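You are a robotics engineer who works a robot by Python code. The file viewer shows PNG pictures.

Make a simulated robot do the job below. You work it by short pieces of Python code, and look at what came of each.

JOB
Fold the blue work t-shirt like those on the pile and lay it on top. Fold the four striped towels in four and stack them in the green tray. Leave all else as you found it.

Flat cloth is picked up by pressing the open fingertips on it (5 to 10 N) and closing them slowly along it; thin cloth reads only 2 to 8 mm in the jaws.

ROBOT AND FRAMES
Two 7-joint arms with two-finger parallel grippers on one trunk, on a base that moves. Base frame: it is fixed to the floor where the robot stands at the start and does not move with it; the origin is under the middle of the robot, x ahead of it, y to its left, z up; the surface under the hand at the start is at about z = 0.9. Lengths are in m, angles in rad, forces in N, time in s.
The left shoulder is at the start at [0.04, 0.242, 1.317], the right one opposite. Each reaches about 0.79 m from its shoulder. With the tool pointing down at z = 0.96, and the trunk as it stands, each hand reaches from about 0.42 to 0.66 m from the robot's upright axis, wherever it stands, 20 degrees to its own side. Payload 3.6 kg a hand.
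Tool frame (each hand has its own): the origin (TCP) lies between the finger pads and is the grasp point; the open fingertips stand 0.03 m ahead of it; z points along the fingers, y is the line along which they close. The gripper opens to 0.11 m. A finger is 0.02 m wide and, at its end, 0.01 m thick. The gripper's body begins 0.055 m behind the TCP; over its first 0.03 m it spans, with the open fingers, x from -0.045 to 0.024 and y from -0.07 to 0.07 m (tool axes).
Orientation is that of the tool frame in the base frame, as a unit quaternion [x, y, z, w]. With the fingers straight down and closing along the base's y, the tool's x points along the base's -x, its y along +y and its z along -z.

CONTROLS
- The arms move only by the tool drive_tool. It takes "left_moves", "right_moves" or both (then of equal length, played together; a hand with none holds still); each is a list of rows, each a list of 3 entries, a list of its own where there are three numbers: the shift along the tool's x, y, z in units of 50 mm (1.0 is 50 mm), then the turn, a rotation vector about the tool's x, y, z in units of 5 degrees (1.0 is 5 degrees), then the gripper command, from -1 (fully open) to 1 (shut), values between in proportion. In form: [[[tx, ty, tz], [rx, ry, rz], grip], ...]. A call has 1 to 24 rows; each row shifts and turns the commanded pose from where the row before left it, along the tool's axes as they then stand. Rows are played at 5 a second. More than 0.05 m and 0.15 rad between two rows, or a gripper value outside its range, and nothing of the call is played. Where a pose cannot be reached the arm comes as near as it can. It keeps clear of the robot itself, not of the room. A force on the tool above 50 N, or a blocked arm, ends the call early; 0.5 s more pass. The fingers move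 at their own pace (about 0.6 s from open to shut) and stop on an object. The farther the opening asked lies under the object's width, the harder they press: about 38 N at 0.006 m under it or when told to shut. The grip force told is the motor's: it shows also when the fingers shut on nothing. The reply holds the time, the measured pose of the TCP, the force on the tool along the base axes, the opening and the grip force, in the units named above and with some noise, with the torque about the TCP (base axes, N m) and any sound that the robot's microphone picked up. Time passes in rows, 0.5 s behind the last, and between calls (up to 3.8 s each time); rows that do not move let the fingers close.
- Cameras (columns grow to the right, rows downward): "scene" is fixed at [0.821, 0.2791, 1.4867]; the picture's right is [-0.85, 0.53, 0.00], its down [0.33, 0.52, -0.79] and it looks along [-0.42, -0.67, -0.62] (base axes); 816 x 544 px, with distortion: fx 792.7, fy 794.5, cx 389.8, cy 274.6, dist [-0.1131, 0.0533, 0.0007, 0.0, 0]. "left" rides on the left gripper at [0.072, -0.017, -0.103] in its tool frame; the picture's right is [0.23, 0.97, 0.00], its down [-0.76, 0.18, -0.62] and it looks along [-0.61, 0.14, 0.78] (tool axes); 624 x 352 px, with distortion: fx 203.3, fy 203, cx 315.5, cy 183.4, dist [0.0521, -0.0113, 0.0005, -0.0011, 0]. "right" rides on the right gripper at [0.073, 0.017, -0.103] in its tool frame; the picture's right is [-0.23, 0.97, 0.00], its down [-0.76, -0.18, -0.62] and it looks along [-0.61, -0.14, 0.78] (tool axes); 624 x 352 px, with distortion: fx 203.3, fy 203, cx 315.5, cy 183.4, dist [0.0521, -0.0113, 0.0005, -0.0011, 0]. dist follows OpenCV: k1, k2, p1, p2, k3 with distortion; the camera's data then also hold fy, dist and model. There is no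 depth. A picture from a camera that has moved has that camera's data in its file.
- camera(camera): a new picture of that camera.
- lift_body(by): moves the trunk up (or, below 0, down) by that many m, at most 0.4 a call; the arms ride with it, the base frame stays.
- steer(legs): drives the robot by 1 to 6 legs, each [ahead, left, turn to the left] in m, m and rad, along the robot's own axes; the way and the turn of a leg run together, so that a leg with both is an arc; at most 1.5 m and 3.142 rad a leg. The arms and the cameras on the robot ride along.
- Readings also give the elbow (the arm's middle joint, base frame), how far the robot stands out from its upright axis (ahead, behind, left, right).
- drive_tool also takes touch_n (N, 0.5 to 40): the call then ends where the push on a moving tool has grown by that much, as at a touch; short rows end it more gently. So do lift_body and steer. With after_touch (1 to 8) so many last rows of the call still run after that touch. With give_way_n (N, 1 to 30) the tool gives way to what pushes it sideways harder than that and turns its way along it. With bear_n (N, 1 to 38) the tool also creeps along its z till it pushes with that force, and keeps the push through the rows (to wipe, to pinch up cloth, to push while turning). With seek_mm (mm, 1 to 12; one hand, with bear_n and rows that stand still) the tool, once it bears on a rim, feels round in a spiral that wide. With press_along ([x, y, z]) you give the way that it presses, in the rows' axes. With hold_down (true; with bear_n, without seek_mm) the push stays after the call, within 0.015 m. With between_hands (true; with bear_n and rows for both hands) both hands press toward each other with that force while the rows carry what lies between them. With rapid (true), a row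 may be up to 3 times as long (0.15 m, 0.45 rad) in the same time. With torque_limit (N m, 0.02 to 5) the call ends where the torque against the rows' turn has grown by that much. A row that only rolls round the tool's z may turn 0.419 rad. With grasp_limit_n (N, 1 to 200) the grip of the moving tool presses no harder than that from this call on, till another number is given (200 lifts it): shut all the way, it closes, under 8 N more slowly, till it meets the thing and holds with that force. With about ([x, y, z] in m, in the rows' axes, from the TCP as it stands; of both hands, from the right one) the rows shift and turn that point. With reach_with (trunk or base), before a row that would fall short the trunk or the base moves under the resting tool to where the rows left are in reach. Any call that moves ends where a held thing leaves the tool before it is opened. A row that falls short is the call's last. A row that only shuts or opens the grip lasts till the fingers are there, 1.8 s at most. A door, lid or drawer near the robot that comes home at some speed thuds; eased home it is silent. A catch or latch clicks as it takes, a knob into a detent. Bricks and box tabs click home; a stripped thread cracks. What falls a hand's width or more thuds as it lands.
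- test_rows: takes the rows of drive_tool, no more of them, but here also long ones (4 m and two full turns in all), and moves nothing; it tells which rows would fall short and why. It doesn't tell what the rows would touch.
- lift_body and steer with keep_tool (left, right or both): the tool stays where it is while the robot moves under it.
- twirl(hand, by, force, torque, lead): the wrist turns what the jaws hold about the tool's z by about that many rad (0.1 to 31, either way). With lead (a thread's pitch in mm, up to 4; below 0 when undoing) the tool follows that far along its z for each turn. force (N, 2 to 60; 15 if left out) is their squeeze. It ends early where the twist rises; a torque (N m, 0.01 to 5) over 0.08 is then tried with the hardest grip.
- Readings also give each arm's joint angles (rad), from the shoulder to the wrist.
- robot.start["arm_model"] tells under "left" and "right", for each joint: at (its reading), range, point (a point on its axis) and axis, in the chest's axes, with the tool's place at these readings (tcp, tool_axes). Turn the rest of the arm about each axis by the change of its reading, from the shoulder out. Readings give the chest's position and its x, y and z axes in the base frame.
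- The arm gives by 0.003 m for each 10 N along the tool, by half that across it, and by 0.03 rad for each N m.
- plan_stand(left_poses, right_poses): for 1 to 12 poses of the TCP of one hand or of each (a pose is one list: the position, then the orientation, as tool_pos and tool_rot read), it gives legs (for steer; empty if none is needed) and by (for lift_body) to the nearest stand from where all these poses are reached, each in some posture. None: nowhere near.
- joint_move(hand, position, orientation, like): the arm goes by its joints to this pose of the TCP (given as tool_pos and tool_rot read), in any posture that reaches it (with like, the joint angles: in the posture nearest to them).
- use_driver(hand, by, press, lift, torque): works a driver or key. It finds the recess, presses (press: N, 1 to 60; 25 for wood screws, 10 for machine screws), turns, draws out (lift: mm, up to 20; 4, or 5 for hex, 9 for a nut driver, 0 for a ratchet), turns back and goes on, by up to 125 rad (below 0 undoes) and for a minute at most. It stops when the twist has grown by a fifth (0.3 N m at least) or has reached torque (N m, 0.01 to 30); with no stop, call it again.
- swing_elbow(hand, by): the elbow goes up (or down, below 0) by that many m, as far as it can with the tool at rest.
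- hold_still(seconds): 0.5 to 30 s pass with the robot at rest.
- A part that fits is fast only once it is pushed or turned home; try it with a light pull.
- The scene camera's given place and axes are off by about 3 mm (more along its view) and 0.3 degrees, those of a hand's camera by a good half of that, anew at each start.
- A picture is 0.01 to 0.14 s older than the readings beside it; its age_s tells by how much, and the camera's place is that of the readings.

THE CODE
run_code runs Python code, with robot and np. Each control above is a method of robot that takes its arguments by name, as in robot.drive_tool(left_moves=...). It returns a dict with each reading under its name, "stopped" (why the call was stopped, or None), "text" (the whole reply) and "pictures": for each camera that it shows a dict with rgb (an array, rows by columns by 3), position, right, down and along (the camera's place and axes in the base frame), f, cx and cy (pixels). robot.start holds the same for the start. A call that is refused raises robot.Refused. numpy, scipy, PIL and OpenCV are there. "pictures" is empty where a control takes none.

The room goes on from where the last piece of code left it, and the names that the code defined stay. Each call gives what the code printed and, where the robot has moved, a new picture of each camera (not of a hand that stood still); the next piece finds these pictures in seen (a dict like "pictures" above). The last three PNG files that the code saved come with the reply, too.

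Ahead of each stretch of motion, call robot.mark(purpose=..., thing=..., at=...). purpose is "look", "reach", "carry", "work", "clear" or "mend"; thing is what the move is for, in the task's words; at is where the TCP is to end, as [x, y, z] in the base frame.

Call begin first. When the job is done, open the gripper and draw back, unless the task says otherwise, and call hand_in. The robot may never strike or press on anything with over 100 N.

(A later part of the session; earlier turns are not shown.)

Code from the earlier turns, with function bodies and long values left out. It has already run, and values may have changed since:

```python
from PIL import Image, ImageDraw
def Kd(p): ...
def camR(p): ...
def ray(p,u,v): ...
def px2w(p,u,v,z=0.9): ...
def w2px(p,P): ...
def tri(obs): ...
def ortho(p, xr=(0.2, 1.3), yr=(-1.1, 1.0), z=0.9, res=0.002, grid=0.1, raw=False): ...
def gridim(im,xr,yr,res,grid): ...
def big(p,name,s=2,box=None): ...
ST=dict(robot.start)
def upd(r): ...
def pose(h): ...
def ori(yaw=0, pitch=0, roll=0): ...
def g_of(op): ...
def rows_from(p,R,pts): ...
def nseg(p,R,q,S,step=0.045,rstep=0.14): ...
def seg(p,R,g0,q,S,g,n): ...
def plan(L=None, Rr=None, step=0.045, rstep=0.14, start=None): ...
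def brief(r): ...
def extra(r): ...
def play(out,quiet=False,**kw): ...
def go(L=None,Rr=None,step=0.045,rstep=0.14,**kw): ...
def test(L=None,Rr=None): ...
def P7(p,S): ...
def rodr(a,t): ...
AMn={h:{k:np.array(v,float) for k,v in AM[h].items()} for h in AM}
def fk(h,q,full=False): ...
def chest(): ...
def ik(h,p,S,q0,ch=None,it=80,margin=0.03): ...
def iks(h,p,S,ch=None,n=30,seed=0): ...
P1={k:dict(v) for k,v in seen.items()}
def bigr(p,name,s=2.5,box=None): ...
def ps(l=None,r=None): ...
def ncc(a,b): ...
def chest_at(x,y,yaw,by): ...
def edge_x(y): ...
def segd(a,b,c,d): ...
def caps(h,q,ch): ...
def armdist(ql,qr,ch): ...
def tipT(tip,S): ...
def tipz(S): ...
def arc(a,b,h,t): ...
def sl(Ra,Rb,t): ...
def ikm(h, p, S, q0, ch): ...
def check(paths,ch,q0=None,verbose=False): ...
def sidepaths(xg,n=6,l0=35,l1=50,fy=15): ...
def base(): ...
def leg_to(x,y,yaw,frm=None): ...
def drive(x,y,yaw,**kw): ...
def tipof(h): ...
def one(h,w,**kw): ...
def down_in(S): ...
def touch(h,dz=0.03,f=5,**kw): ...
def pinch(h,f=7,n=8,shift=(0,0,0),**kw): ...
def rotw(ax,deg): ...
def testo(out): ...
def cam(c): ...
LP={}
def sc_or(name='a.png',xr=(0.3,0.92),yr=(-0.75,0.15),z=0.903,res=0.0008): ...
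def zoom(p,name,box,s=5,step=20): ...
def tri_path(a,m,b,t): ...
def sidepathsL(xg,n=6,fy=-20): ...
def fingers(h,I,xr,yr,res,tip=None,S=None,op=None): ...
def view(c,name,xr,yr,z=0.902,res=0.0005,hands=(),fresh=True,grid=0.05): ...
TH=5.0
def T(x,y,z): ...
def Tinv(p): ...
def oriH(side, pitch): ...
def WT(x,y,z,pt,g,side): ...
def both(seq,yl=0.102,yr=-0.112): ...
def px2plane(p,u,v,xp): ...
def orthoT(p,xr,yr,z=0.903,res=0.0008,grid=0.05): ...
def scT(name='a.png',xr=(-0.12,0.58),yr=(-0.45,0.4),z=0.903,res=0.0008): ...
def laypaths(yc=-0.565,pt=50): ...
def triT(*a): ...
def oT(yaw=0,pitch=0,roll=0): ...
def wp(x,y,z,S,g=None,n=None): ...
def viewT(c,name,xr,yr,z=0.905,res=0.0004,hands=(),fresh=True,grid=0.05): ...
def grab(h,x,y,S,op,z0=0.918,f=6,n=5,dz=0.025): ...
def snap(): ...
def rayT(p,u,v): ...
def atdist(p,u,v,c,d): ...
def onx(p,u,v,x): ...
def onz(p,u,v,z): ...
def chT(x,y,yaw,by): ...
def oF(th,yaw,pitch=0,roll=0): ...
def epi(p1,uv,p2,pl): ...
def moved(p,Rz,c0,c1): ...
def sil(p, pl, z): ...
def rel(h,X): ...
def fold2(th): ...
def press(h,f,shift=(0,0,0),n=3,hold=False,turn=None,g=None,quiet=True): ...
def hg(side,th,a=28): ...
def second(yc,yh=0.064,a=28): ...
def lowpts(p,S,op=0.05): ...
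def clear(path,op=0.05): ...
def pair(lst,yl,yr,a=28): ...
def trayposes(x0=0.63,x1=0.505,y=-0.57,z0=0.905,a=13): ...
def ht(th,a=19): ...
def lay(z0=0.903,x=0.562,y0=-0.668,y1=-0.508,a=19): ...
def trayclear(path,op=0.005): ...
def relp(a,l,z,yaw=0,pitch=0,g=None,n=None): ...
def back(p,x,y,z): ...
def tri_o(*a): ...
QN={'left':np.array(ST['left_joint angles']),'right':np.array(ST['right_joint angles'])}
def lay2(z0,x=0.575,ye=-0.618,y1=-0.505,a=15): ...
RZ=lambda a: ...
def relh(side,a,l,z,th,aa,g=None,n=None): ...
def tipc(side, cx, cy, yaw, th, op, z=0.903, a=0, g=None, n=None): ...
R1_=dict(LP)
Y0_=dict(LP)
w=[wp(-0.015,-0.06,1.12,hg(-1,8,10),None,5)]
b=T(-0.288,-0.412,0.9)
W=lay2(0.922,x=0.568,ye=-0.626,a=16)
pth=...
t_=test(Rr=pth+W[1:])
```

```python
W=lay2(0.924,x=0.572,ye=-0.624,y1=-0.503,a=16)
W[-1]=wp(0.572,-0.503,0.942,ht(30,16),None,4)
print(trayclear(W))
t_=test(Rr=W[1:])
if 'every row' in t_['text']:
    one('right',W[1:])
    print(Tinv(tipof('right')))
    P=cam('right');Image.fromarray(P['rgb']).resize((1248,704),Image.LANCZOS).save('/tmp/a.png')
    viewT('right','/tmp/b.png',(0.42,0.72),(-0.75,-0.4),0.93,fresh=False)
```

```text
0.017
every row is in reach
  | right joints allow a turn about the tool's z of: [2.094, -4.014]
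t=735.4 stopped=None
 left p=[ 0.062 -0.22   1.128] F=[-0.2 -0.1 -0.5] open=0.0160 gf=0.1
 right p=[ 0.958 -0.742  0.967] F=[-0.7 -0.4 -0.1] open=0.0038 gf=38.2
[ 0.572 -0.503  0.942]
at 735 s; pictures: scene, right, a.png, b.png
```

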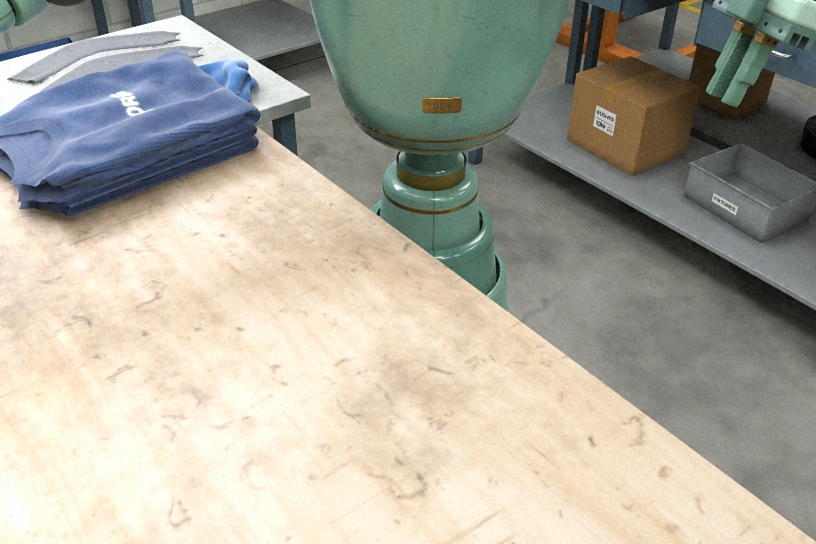

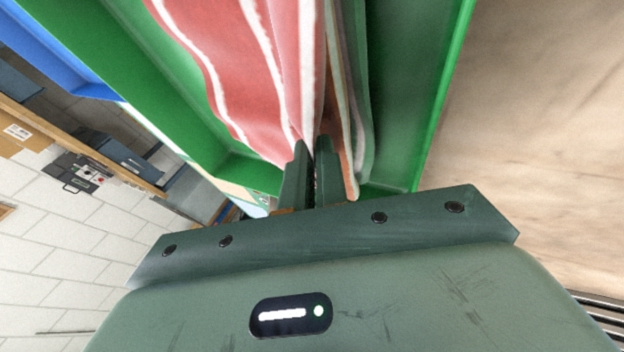

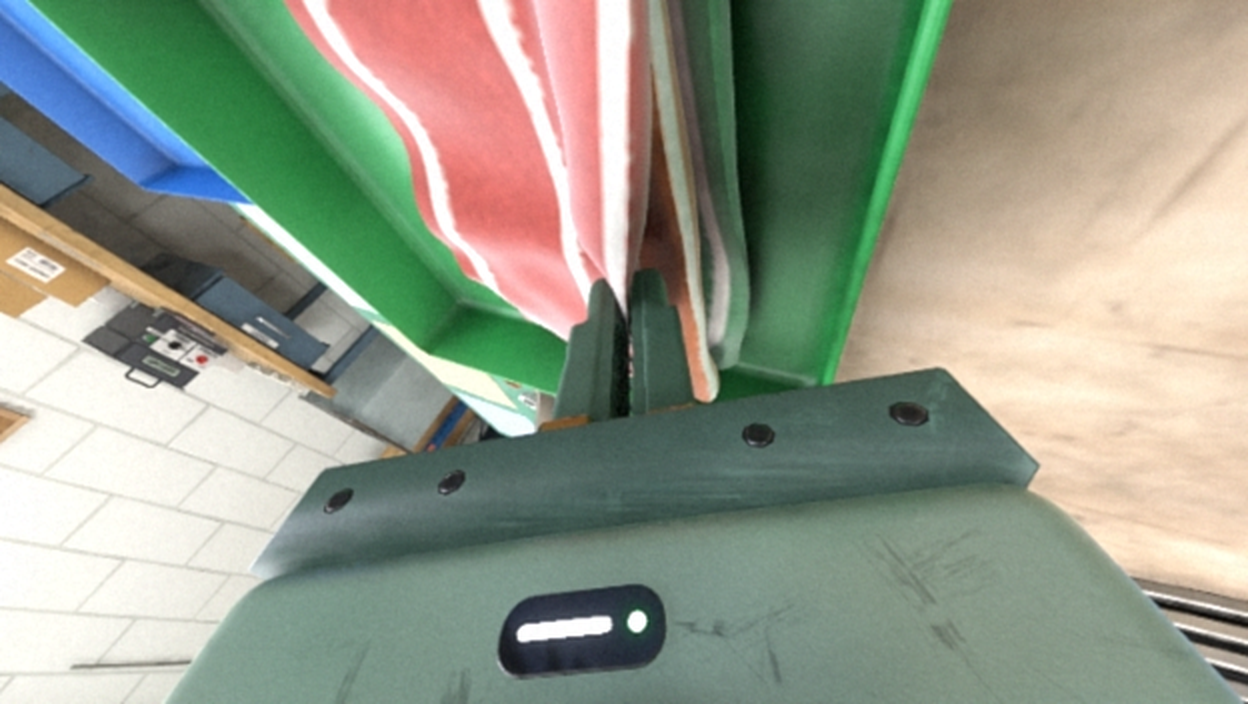

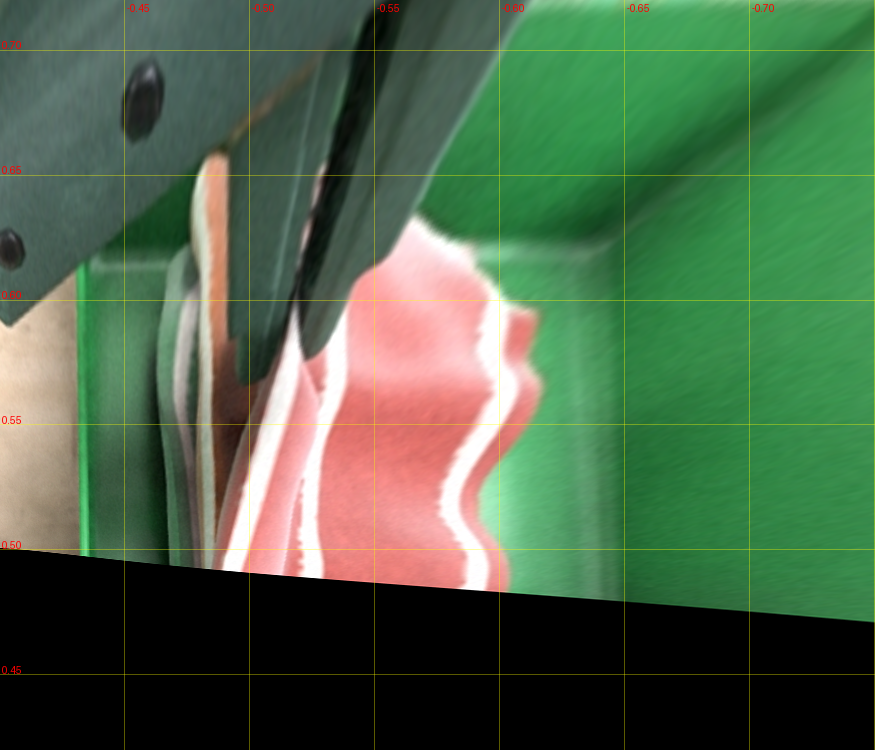

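```python
g=g_of(0.02)
robot.mark(purpose='clear',thing='red striped towel',at=list(wp(0.53,-0.55,1.10,ht(0,12))[0]))
one('right',[wp(0.572,-0.501,0.943,ht(30,16),g,2),wp(0.570,-0.483,0.953,ht(29,16),g,2),wp(0.566,-0.466,0.978,ht(26,16),g,2),wp(0.55,-0.50,1.05,ht(10,14),g_of(0.06)),wp(0.53,-0.55,1.10,ht(0,12),g_of(0.095))])
P=cam('right');Image.fromarray(P['rgb']).resize((1248,704),Image.LANCZOS).save('/tmp/a.png')
viewT('right','/tmp/b.png',(0.42,0.72),(-0.75,-0.4),0.932,fresh=False)
```

```text
| right joints allow a turn about the tool's z of: [1.92, -4.014]
t=738.1 stopped=None
 left p=[ 0.062 -0.219  1.128] F=[ 0.1  0.  -0.5] open=0.0160 gf=0.0
 right p=[ 0.923 -0.806  1.13 ] F=[-0.4 -0.3  0.3] open=0.0949 gf=0.1
at 738 s; pictures: scene, right, a.png, b.png
```

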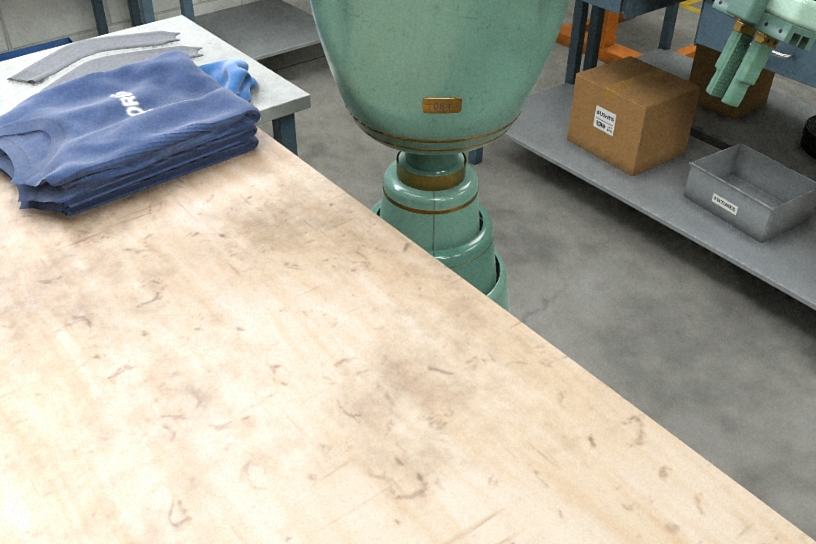

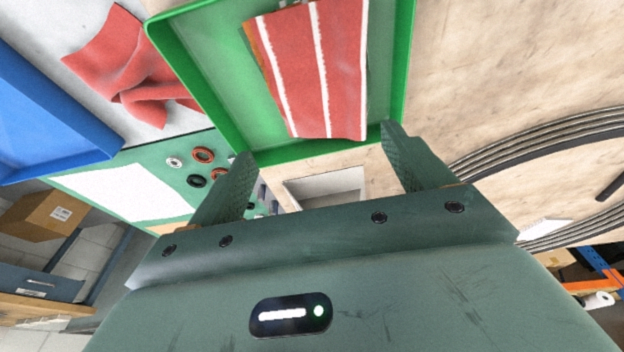

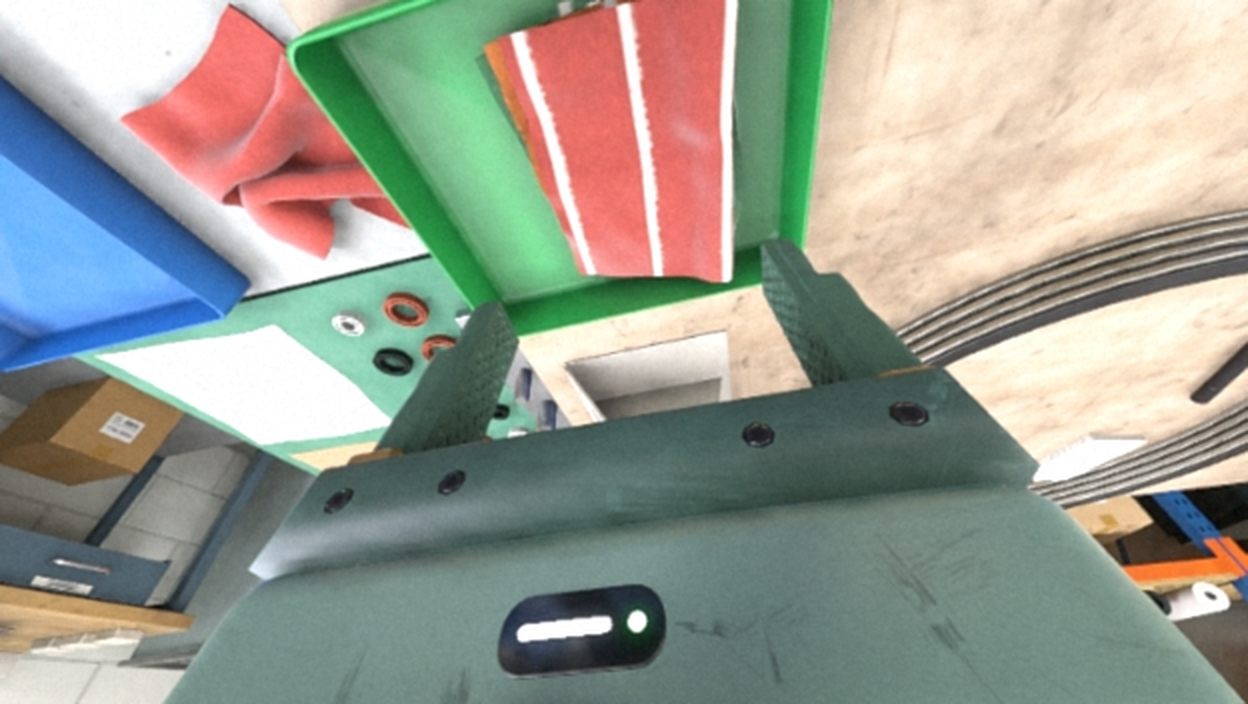

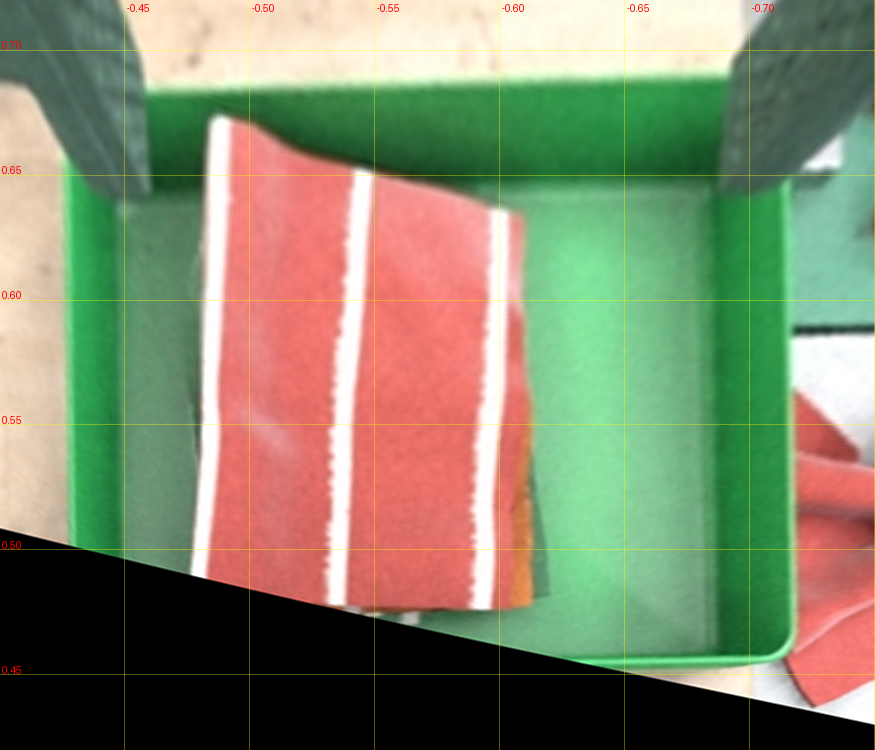

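```python
TRAY3=P
zoom(Y0_['right'],'/tmp/a.png',(115,40,225,160),8,10)
zoom(Y0_['left'],'/tmp/b.png',(365,95,485,180),8,10)
zoom(R1_['right'],'/tmp/c.png',(30,80,180,205),7,10)
```

```text
at 738 s; pictures: a.png, b.png, c.png
```

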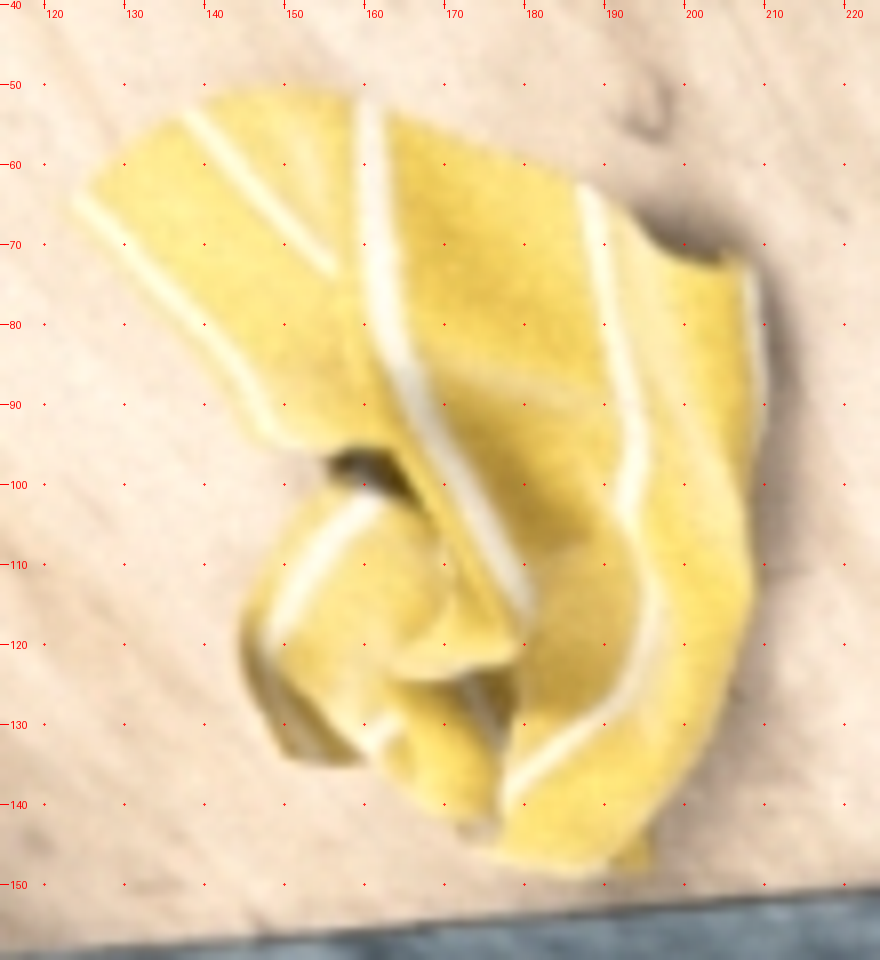

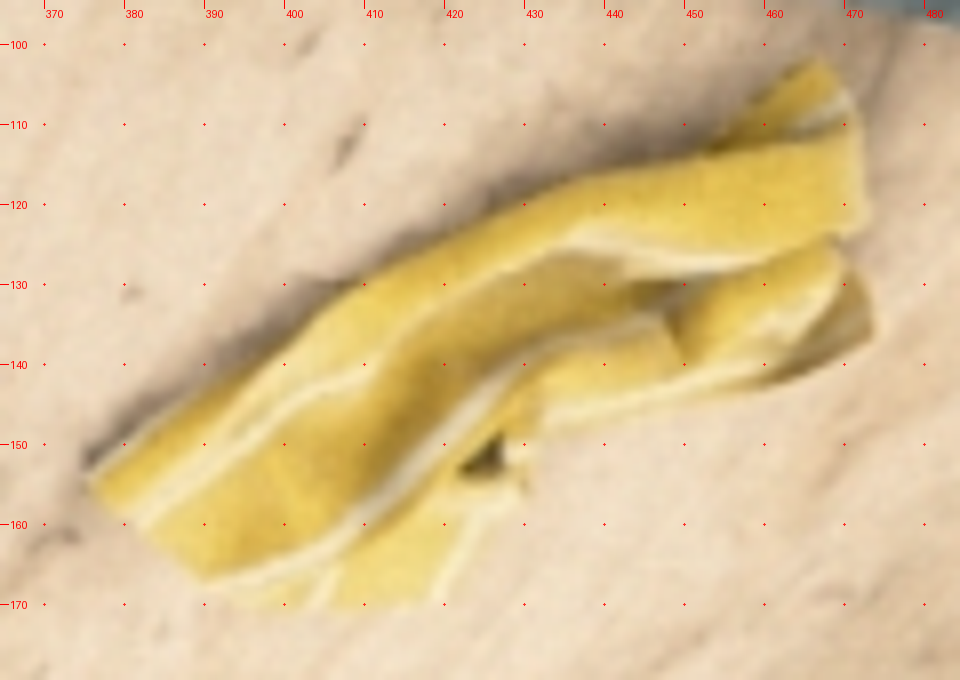

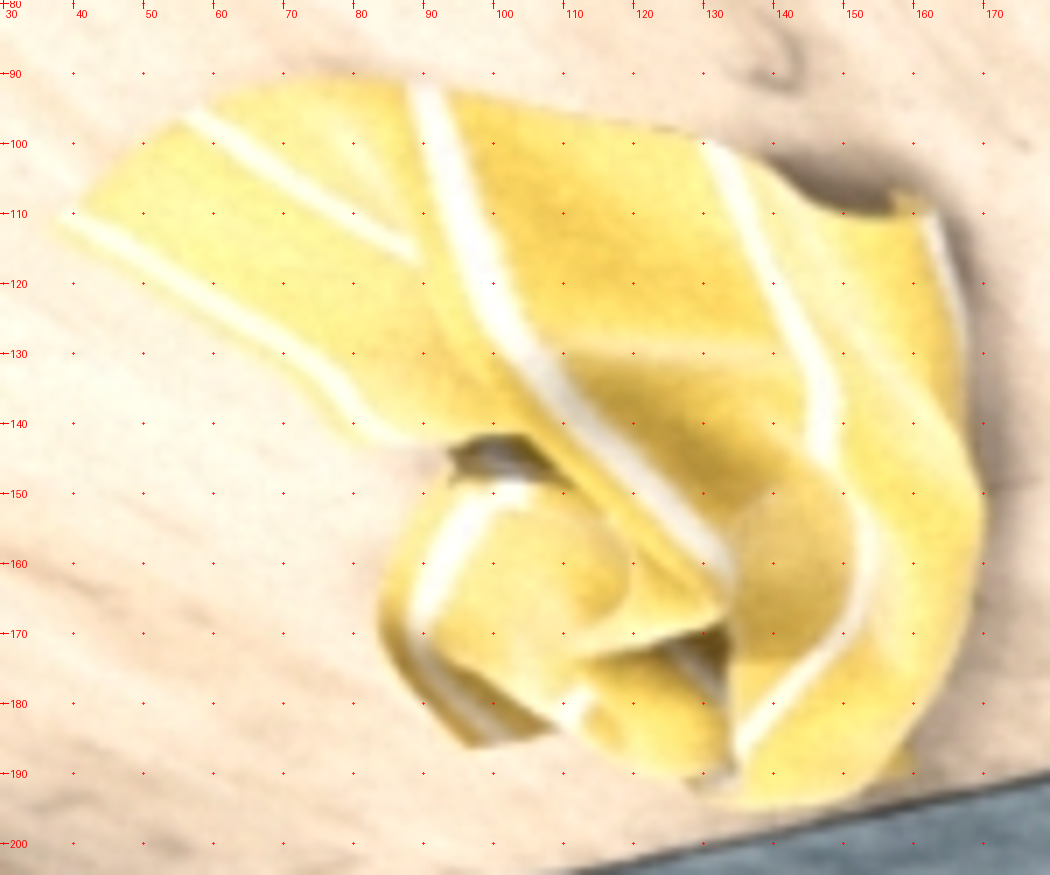

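```python
ims=[orthoT(p,(0.3,0.66),(0.5,0.84),0.905,0.0006,0.05) for p in (Y0_['right'],R1_['right'],P1['left'])]
I=Image.new('RGB',(sum(i.width for i in ims),ims[0].height));x=0
for i in ims: I.paste(i,(x,0));x+=i.width
I.save('/tmp/a.png')
a_,b_,c_=Y0_['right'],R1_['right'],Y0_['left']
print('F');triT((a_,122.5,65.5),(b_,37,112),(c_,421,170))
print('s2');triT((a_,137.5,53),(b_,56,95.5),(c_,404,170.5))
print('s3');triT((a_,160.5,52),(b_,90.5,91.5),(c_,390,167))
print('s4');triT((a_,187.5,62.5),(b_,131,100),(c_,382,160))
print('s5');triT((a_,208,72.5),(b_,162.5,110),(c_,375.5,154.5))
print('ridge3');triT((a_,165,86),(b_,106,131),(c_,410,159))
print('tip',onz(b_,157,107,0.903),onz(a_,204.5,70.5,0.903))
```

```text
F
[0.551 0.563 0.906] [1.6 1.1 0.5]
s2
[0.494 0.547 0.899] [2.  0.9 1. ]
s3
[0.434 0.554 0.897] [2.6 1.1 1.6]
s4
[0.384 0.582 0.898] [1.6 0.9 0.8]
s5
[0.341 0.606 0.907] [1.5 1.5 0.3]
ridge3
[0.456 0.614 0.924] [1.6 1.2 0.5]
tip [0.348 0.602 0.903] [0.352 0.6   0.903]
at 738 s; pictures: a.png
```

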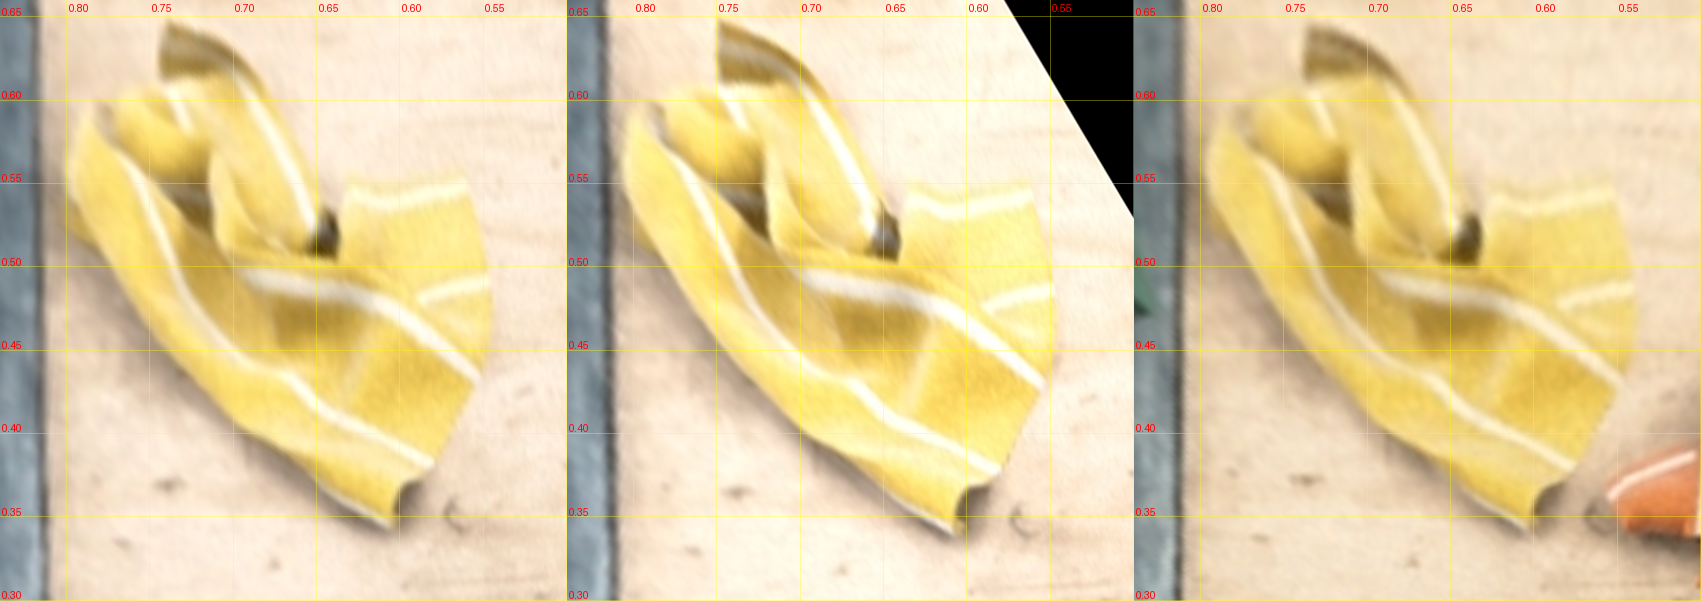

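```python
print(Tinv(ST['left_elbow']),Tinv(tipof('left')),Tinv(ST['right_elbow']),ST['stands out'])
print('rear bench leg',onz(LP['scene'],475,163,0.0).round(2),'shelf end',onz(LP['scene'],816,305,0.2).round(2))
qn={h:ST[h+'_joint angles'] for h in('left','right')}
M0=np.array([0.463,0.629])
def spath(z=0.903):
    return [wp(0.463,0.629,0.95,oT(79,0)),wp(0.463,0.629,z,oT(79,0)),wp(0.43,0.60,z,oT(44,0)),wp(0.37,0.575,z,oT(14,0)),wp(0.27,0.555,z,oT(0,0))]
for bx,by_,yw in((-0.31,0.58,55),(-0.31,0.66,55),(-0.31,0.74,55),(-0.31,0.66,65),(-0.31,0.74,45),(-0.30,0.78,45),(-0.30,0.80,35),(-0.32,0.70,60)):
    print(bx,by_,yw,check({'right':spath()},chT(bx,by_,yw,-0.085),qn))
print('second part')
for bx,by_,yw in((-0.44,0.55,0),(-0.40,0.6,10),(-0.42,0.55,0)):
    print(bx,by_,yw,check({'right':[wp(0.27,0.555,0.903,oT(0,0)),wp(0.15,0.52,0.903,oT(0,0)),wp(0.02,0.46,0.903,oT(0,0))]},chT(bx,by_,yw,-0.085),QN))
```

```text
[-0.608  0.042  1.223] [-0.273  0.108  1.1  ] [ 0.22  -0.645  1.254] [0.49, 0.3, 0.6, 0.79]
rear bench leg [-1.29 -1.32  0.  ] shelf end [-1.28 -0.01  0.2 ]
-0.31 0.58 55 ({'right': 0.0001}, 9.0, 1.171, 0.48)
-0.31 0.66 55 ({'right': 0.0002}, 9.0, 1.189, 0.46)
-0.31 0.74 55 ({'right': 0.0}, 9.0, 1.207, 0.49)
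-0.31 0.66 65 ({'right': 0.0}, 9.0, 1.225, 0.4)
-0.31 0.74 45 ({'right': 0.0002}, 9.0, 1.174, 0.56)
-0.3 0.78 45 ({'right': 0.0002}, 9.0, 1.184, 0.55)
-0.3 0.8 35 ({'right': 0.0002}, 9.0, 1.165, 0.64)
-0.32 0.7 60 ({'right': 0.0}, 9.0, 1.212, 0.46)
second part
-0.44 0.55 0 ({'right': 0.0893}, 9.0, 1.06, 0.16)
-0.4 0.6 10 ({'right': 0.0002}, 9.0, 1.11, 0.22)
-0.42 0.55 0 ({'right': 0.0727}, 9.0, 1.056, 0.15)
at 738 s; pictures: none, as the robot has not moved
```

```python
def spath2(yf,z=0.903):
    W=[wp(0.463,0.629,0.95,oT(79,0)),wp(0.463,0.629,z,oT(79,0)),wp(0.43,0.60,z,oT(44,0)),wp(0.37,0.575,z,oT(14,0)),wp(0.28,0.55,z,oT(0,0))]
    for t in(0.33,0.66,1.0): W.append(wp(0.28+(0.02-0.28)*t,0.55+(yf-0.55)*t,z,oT(0,0)))
    return W
for bx,by_,yw in((-0.31,0.80,35),(-0.31,0.86,30),(-0.31,0.86,35),(-0.31,0.90,30),(-0.31,0.80,45),(-0.31,0.9,40),(-0.32,0.84,40),(-0.31,0.95,30)):
    print(bx,by_,yw,[ (yf,)+check({'right':spath2(yf)},chT(bx,by_,yw,-0.085),qn) for yf in(0.42,0.34)])
print(AMn['right']['range'])
```

```text
-0.31 0.8 35 [(0.42, {'right': 0.0001}, 9.0, 1.165, 0.12), (0.34, {'right': 0.0001}, 9.0, 1.165, 0.06)]
-0.31 0.86 30 [(0.42, {'right': 0.2362}, 9.0, 1.124, 0.03), (0.34, {'right': 0.1883}, 9.0, 1.139, 0.03)]
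-0.31 0.86 35 [(0.42, {'right': 0.0002}, 9.0, 1.169, 0.06), (0.34, {'right': 0.0002}, 9.0, 1.169, 0.05)]
-0.31 0.9 30 [(0.42, {'right': 0.2078}, 9.0, 1.132, 0.03), (0.34, {'right': 0.1632}, 9.0, 1.145, 0.03)]
-0.31 0.8 45 [(0.42, {'right': 0.0002}, 9.0, 1.182, 0.05), (0.34, {'right': 0.0002}, 9.0, 1.182, 0.04)]
-0.31 0.9 40 [(0.42, {'right': 0.0001}, 9.0, 1.175, 0.04), (0.34, {'right': 0.0001}, 9.0, 1.175, 0.03)]
-0.32 0.84 40 [(0.42, {'right': 0.0002}, 9.0, 1.171, 0.04), (0.34, {'right': 0.0002}, 9.0, 1.171, 0.04)]
-0.31 0.95 30 [(0.42, {'right': 0.0183}, 9.0, 1.153, 0.17), (0.34, {'right': 0.0183}, 9.0, 1.153, 0.2)]
[[-1.152  2.967]
 [-0.401  2.566]
 [-2.566  2.566]
 [ 0.035  2.513]
 [-2.862  2.862]
 [-2.862  2.862]
 [-3.002  3.002]]
at 738 s; pictures: none, as the robot has not moved
```

```python
robot.mark(purpose='reach',thing='yellow striped towel',at=list(tipT(T(0.463,0.629,0.903),oT(79,0))))
b=T(-0.312,0.78,0.9);print(leg_to(b[0],b[1],TH+38));r=drive(b[0],b[1],TH+38)
print(Tinv(np.r_[base()[:2],0]),Tinv(tipof('right')),Tinv(tipof('left')))
W=[wp(0.45,0.54,1.04,oT(35,5),g_of(0.097)),wp(0.463,0.622,0.965,oT(79,0),g_of(0.097))]
t_=test(Rr=W+spath2(0.42)[1:])
Y1_=dict(right=cam('right'))
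viewT('right','/tmp/a.png',(0.3,0.7),(0.3,0.84),0.905,0.0006,fresh=False)
```

```text
[0.8591833069667466, 0.843308075241782, -0.2895084216424383]
t=747.7 stopped=None
 left p=[0.041 0.964 1.129] F=[-0.3  0.  -0.5] open=0.0160 gf=0.1
 right p=[0.735 0.185 1.13 ] F=[-0.5 -0.1  0.6] open=0.0949 gf=0.0
 base [-0.053  0.444] 45.9
[-0.34   0.781  0.   ] [0.429 0.454 1.1  ] [-0.191  1.286  1.1  ]
right hand would fall short: row 3 (row 3: the arm is stretched; short by 0.031 m and 0.0 rad; another posture of the arm reaches the last pose; with reach_with the robot looks for a place from which the rows are in reach)
at 748 s; pictures: scene, right, left, a.png
```

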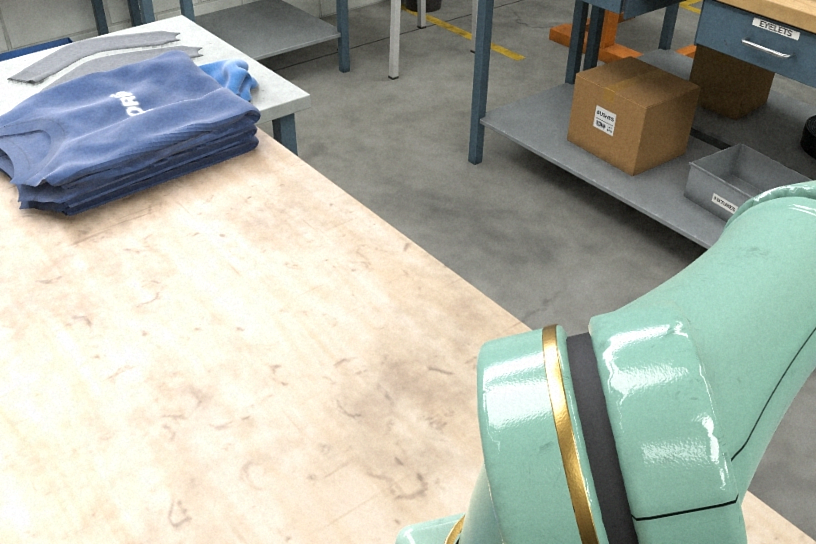

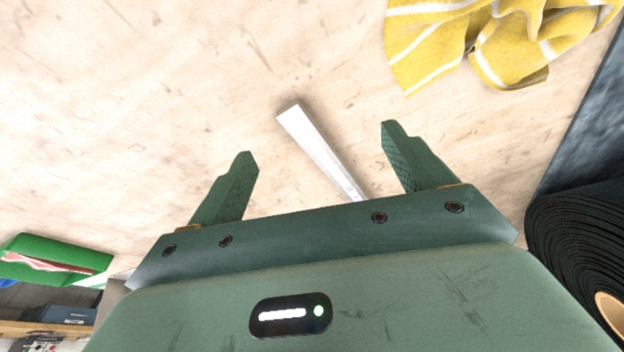

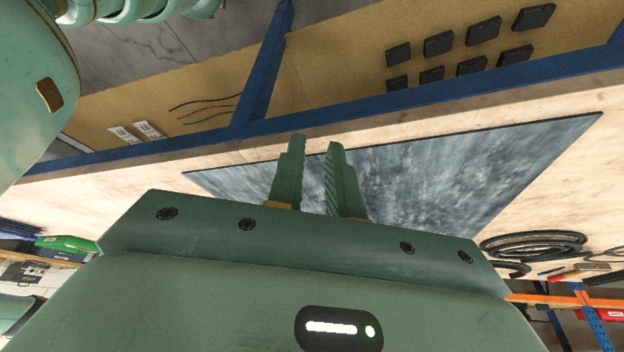

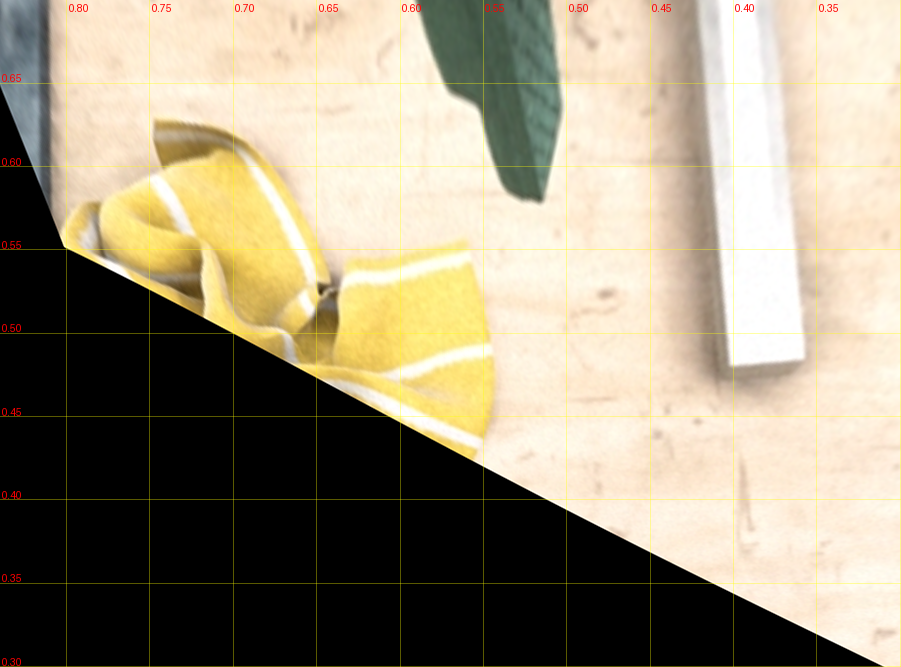

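```python
b=T(-0.304,0.78,0.9);r=drive(b[0],b[1],TH+44)
print(Tinv(np.r_[base()[:2],0]),Tinv(tipof('right')))
W=[wp(0.465,0.57,1.03,oT(40,4),g_of(0.097)),wp(0.463,0.622,0.965,oT(79,0),g_of(0.097))]
t_=test(Rr=W+spath2(0.42)[1:])
one('right',W)
print(Tinv(tipof('right')))
viewT('right','/tmp/a.png',(0.3,0.66),(0.5,0.84),0.905,0.0004,hands=('right',))
Y1_['r2']=LP['right']
```

```text
t=749.2 stopped=None
 left p=[0.049 0.97  1.128] F=[-0.3  0.1 -0.4] open=0.0160 gf=0.1
 right p=[0.783 0.23  1.13 ] F=[-0.5  0.1  0.6] open=0.0949 gf=0.2
 base [-0.013  0.445] 49.0
[-0.299  0.779  0.   ] [0.481 0.494 1.101]
every row is in reach
  | right joints allow a turn about the tool's z of: [3.491, -2.618]
t=752.1 stopped=None
 left p=[0.049 0.97  1.128] F=[-0.3  0.2 -0.3] open=0.0160 gf=0.0
 right p=[0.76  0.355 0.995] F=[-0.6  0.3  0.8] open=0.0949 gf=0.1
[0.463 0.622 0.965]
at 752 s; pictures: scene, right, left, a.png
```

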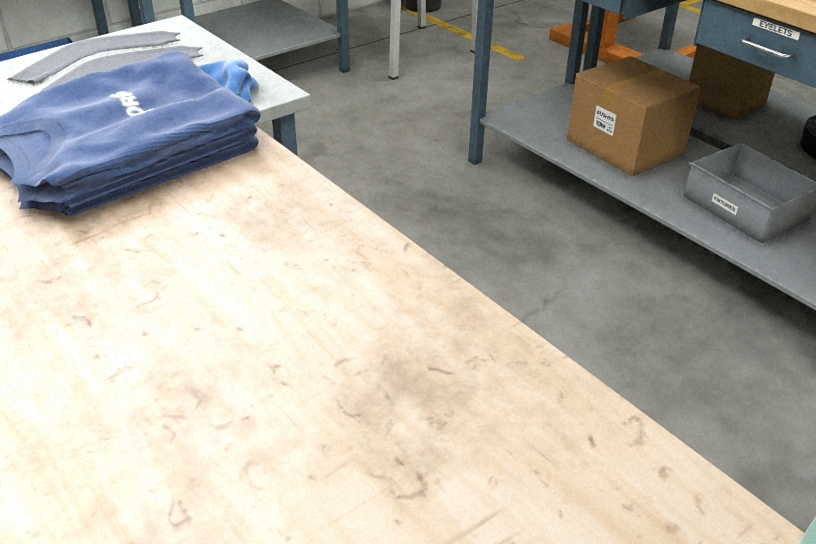

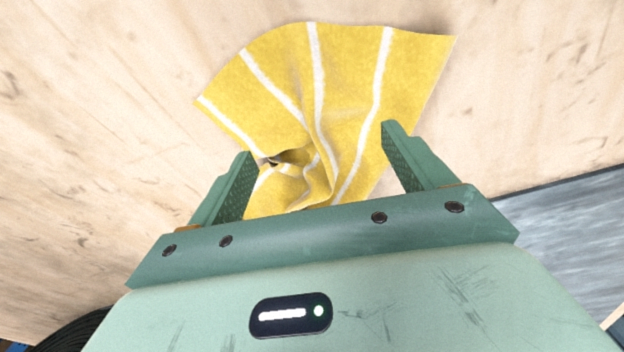

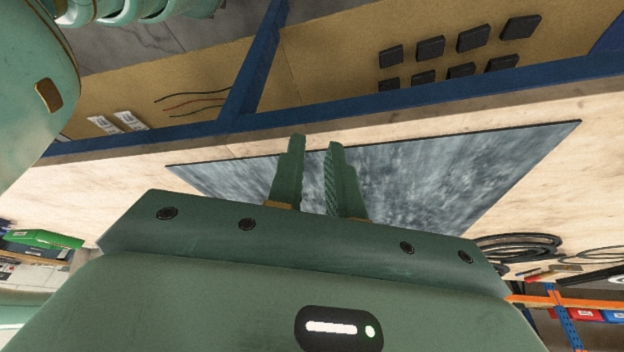

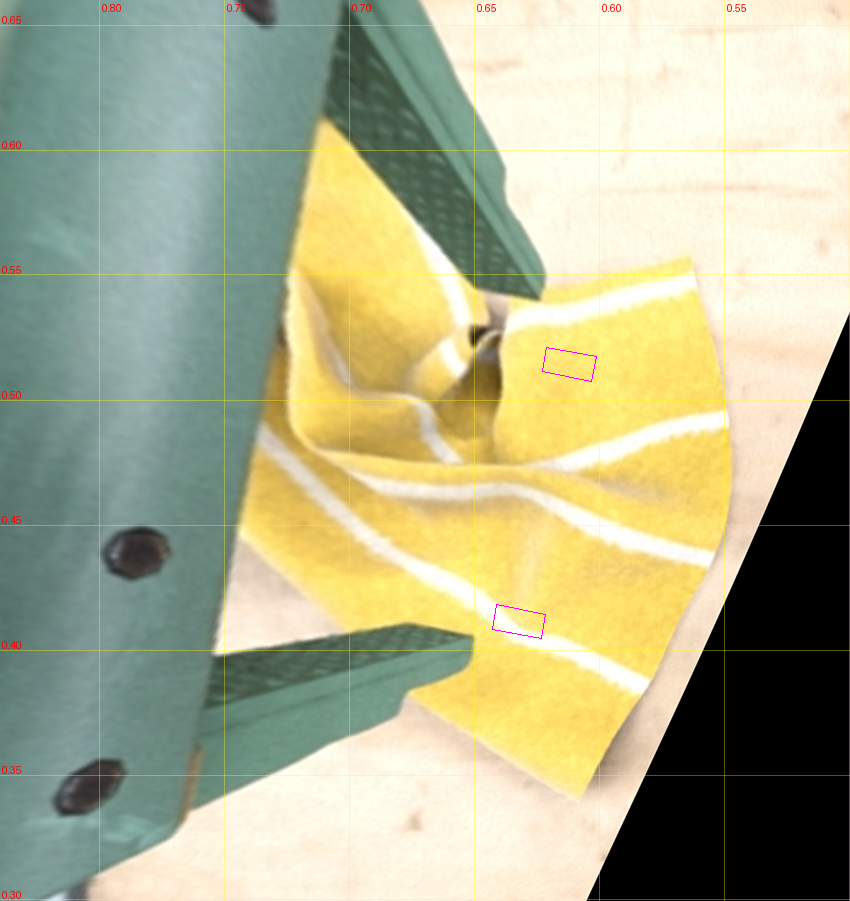

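```python
one('right',[wp(0.464,0.624,0.916,oT(79,0),None,2)],quiet=True)
r=touch('right',0.018,3,quiet=True)
print(Tinv(tipof('right')),r['right_wrist_force'],r['right_moment'])
z=Tinv(tipof('right'))[2]
robot.mark(purpose='work',thing='yellow striped towel',at=list(tipT(T(0.02,0.42,z),oT(0,0))))
S=pose('right')[1]
r=one('right',[wp(0.435,0.60,z,oT(44,0),None,6),wp(0.375,0.575,z,oT(14,0),None,6),wp(0.29,0.55,z,oT(0,0),None,5)],bear_n=5,press_along=[0,0,1])
print(Tinv(tipof('right')),r['right_wrist_force'],r['right_moment'])
viewT('right','/tmp/a.png',(0.18,0.52),(0.38,0.72),0.905,0.0004,hands=('right',))
```

```text
[0.465 0.624 0.901] [-0.4, -0.1, 2.3] [0.0, -0.16, -0.02]
  | right joints allow a turn about the tool's z of: [1.745, -4.189]
t=758.3 stopped=None
 left p=[0.049 0.97  1.128] F=[ 0.   0.3 -0.5] open=0.0160 gf=0.0
 right p=[0.594 0.269 0.932] F=[0.1 0.3 5. ] open=0.0967 gf=0.0
[0.29  0.55  0.902] [0.1, 0.3, 5.0] [-0.23, -0.14, 0.03]
at 758 s; pictures: scene, right, a.png
```

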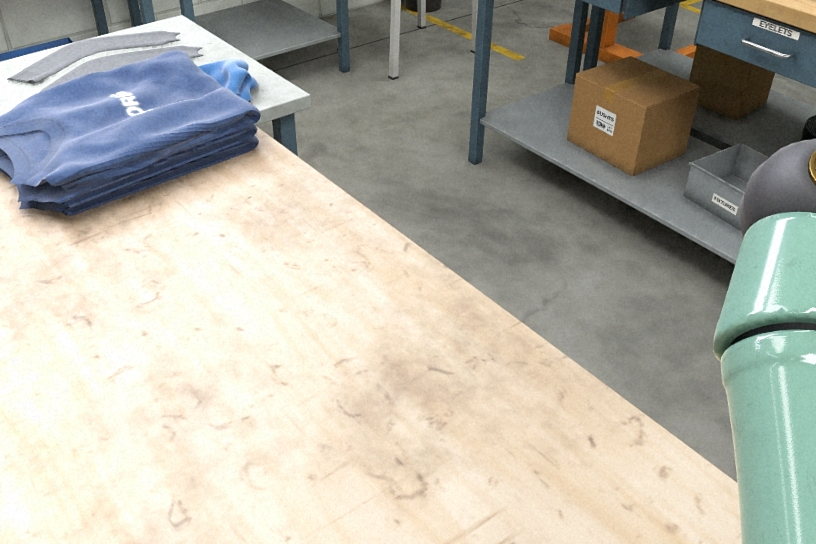

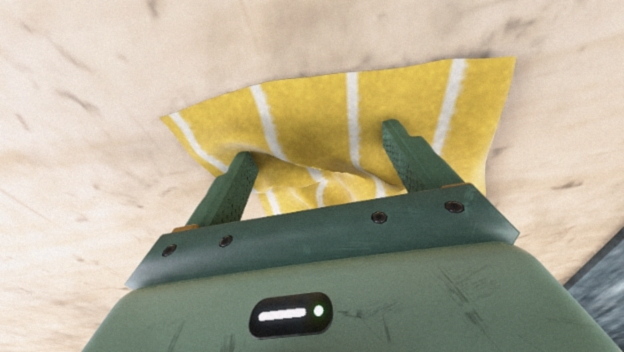

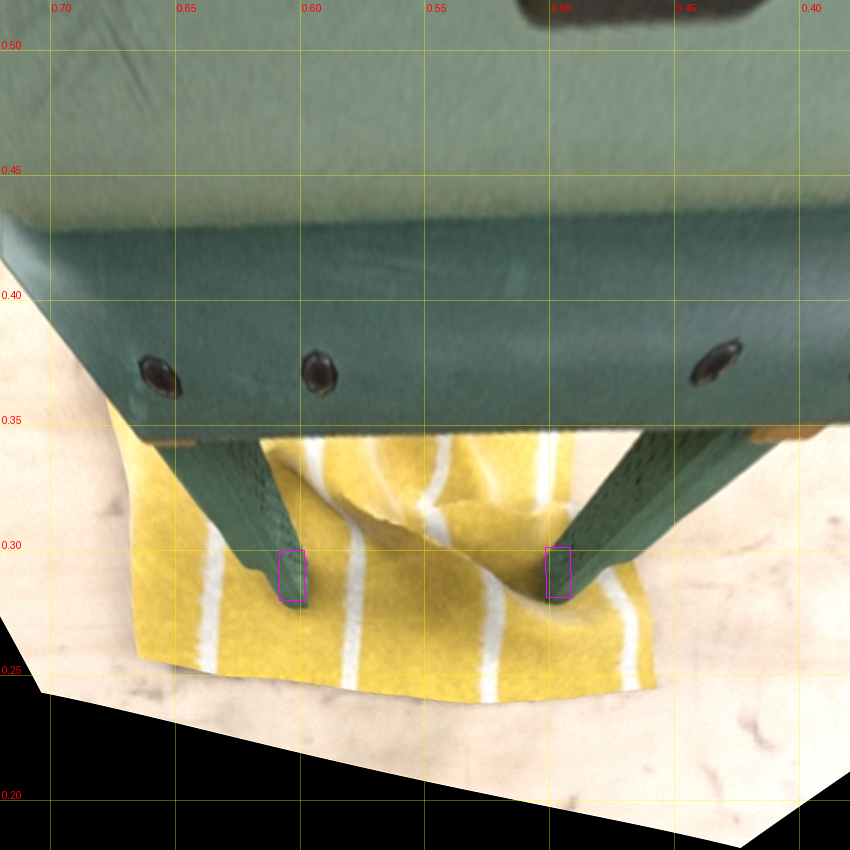

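```python
S2=oT(0,0,-0.7)
W=[wp(0.245,0.515,z,S2,None,3),wp(0.21,0.45,z,S2,None,4),wp(0.19,0.36,z,S2,None,5)]
t_=test(Rr=W+[wp(0.1,0.36,z,S2),wp(0.02,0.36,z,S2)])
r=one('right',W,bear_n=6,press_along=[0,0,1])
print(Tinv(tipof('right')),r['right_wrist_force'],r['right_moment'])
viewT('right','/tmp/a.png',(0.08,0.34),(0.2,0.56),0.905,0.0004,hands=('right',))
P=cam('left');zoom(P,'/tmp/b.png',(40,140,240,260),5)
```

```text
every row is in reach
  | right joints allow a turn about the tool's z of: [3.316, -3.84]
t=761.1 stopped=None
 left p=[0.048 0.97  1.128] F=[-0.2  0.1 -0.4] open=0.0160 gf=0.1
 right p=[0.509 0.071 0.933] F=[-0.5  1.7  6.3] open=0.0965 gf=0.2
[0.188 0.361 0.903] [-0.5, 1.7, 6.3] [-0.27, -0.12, 0.02]
at 761 s; pictures: scene, right, a.png, b.png
```

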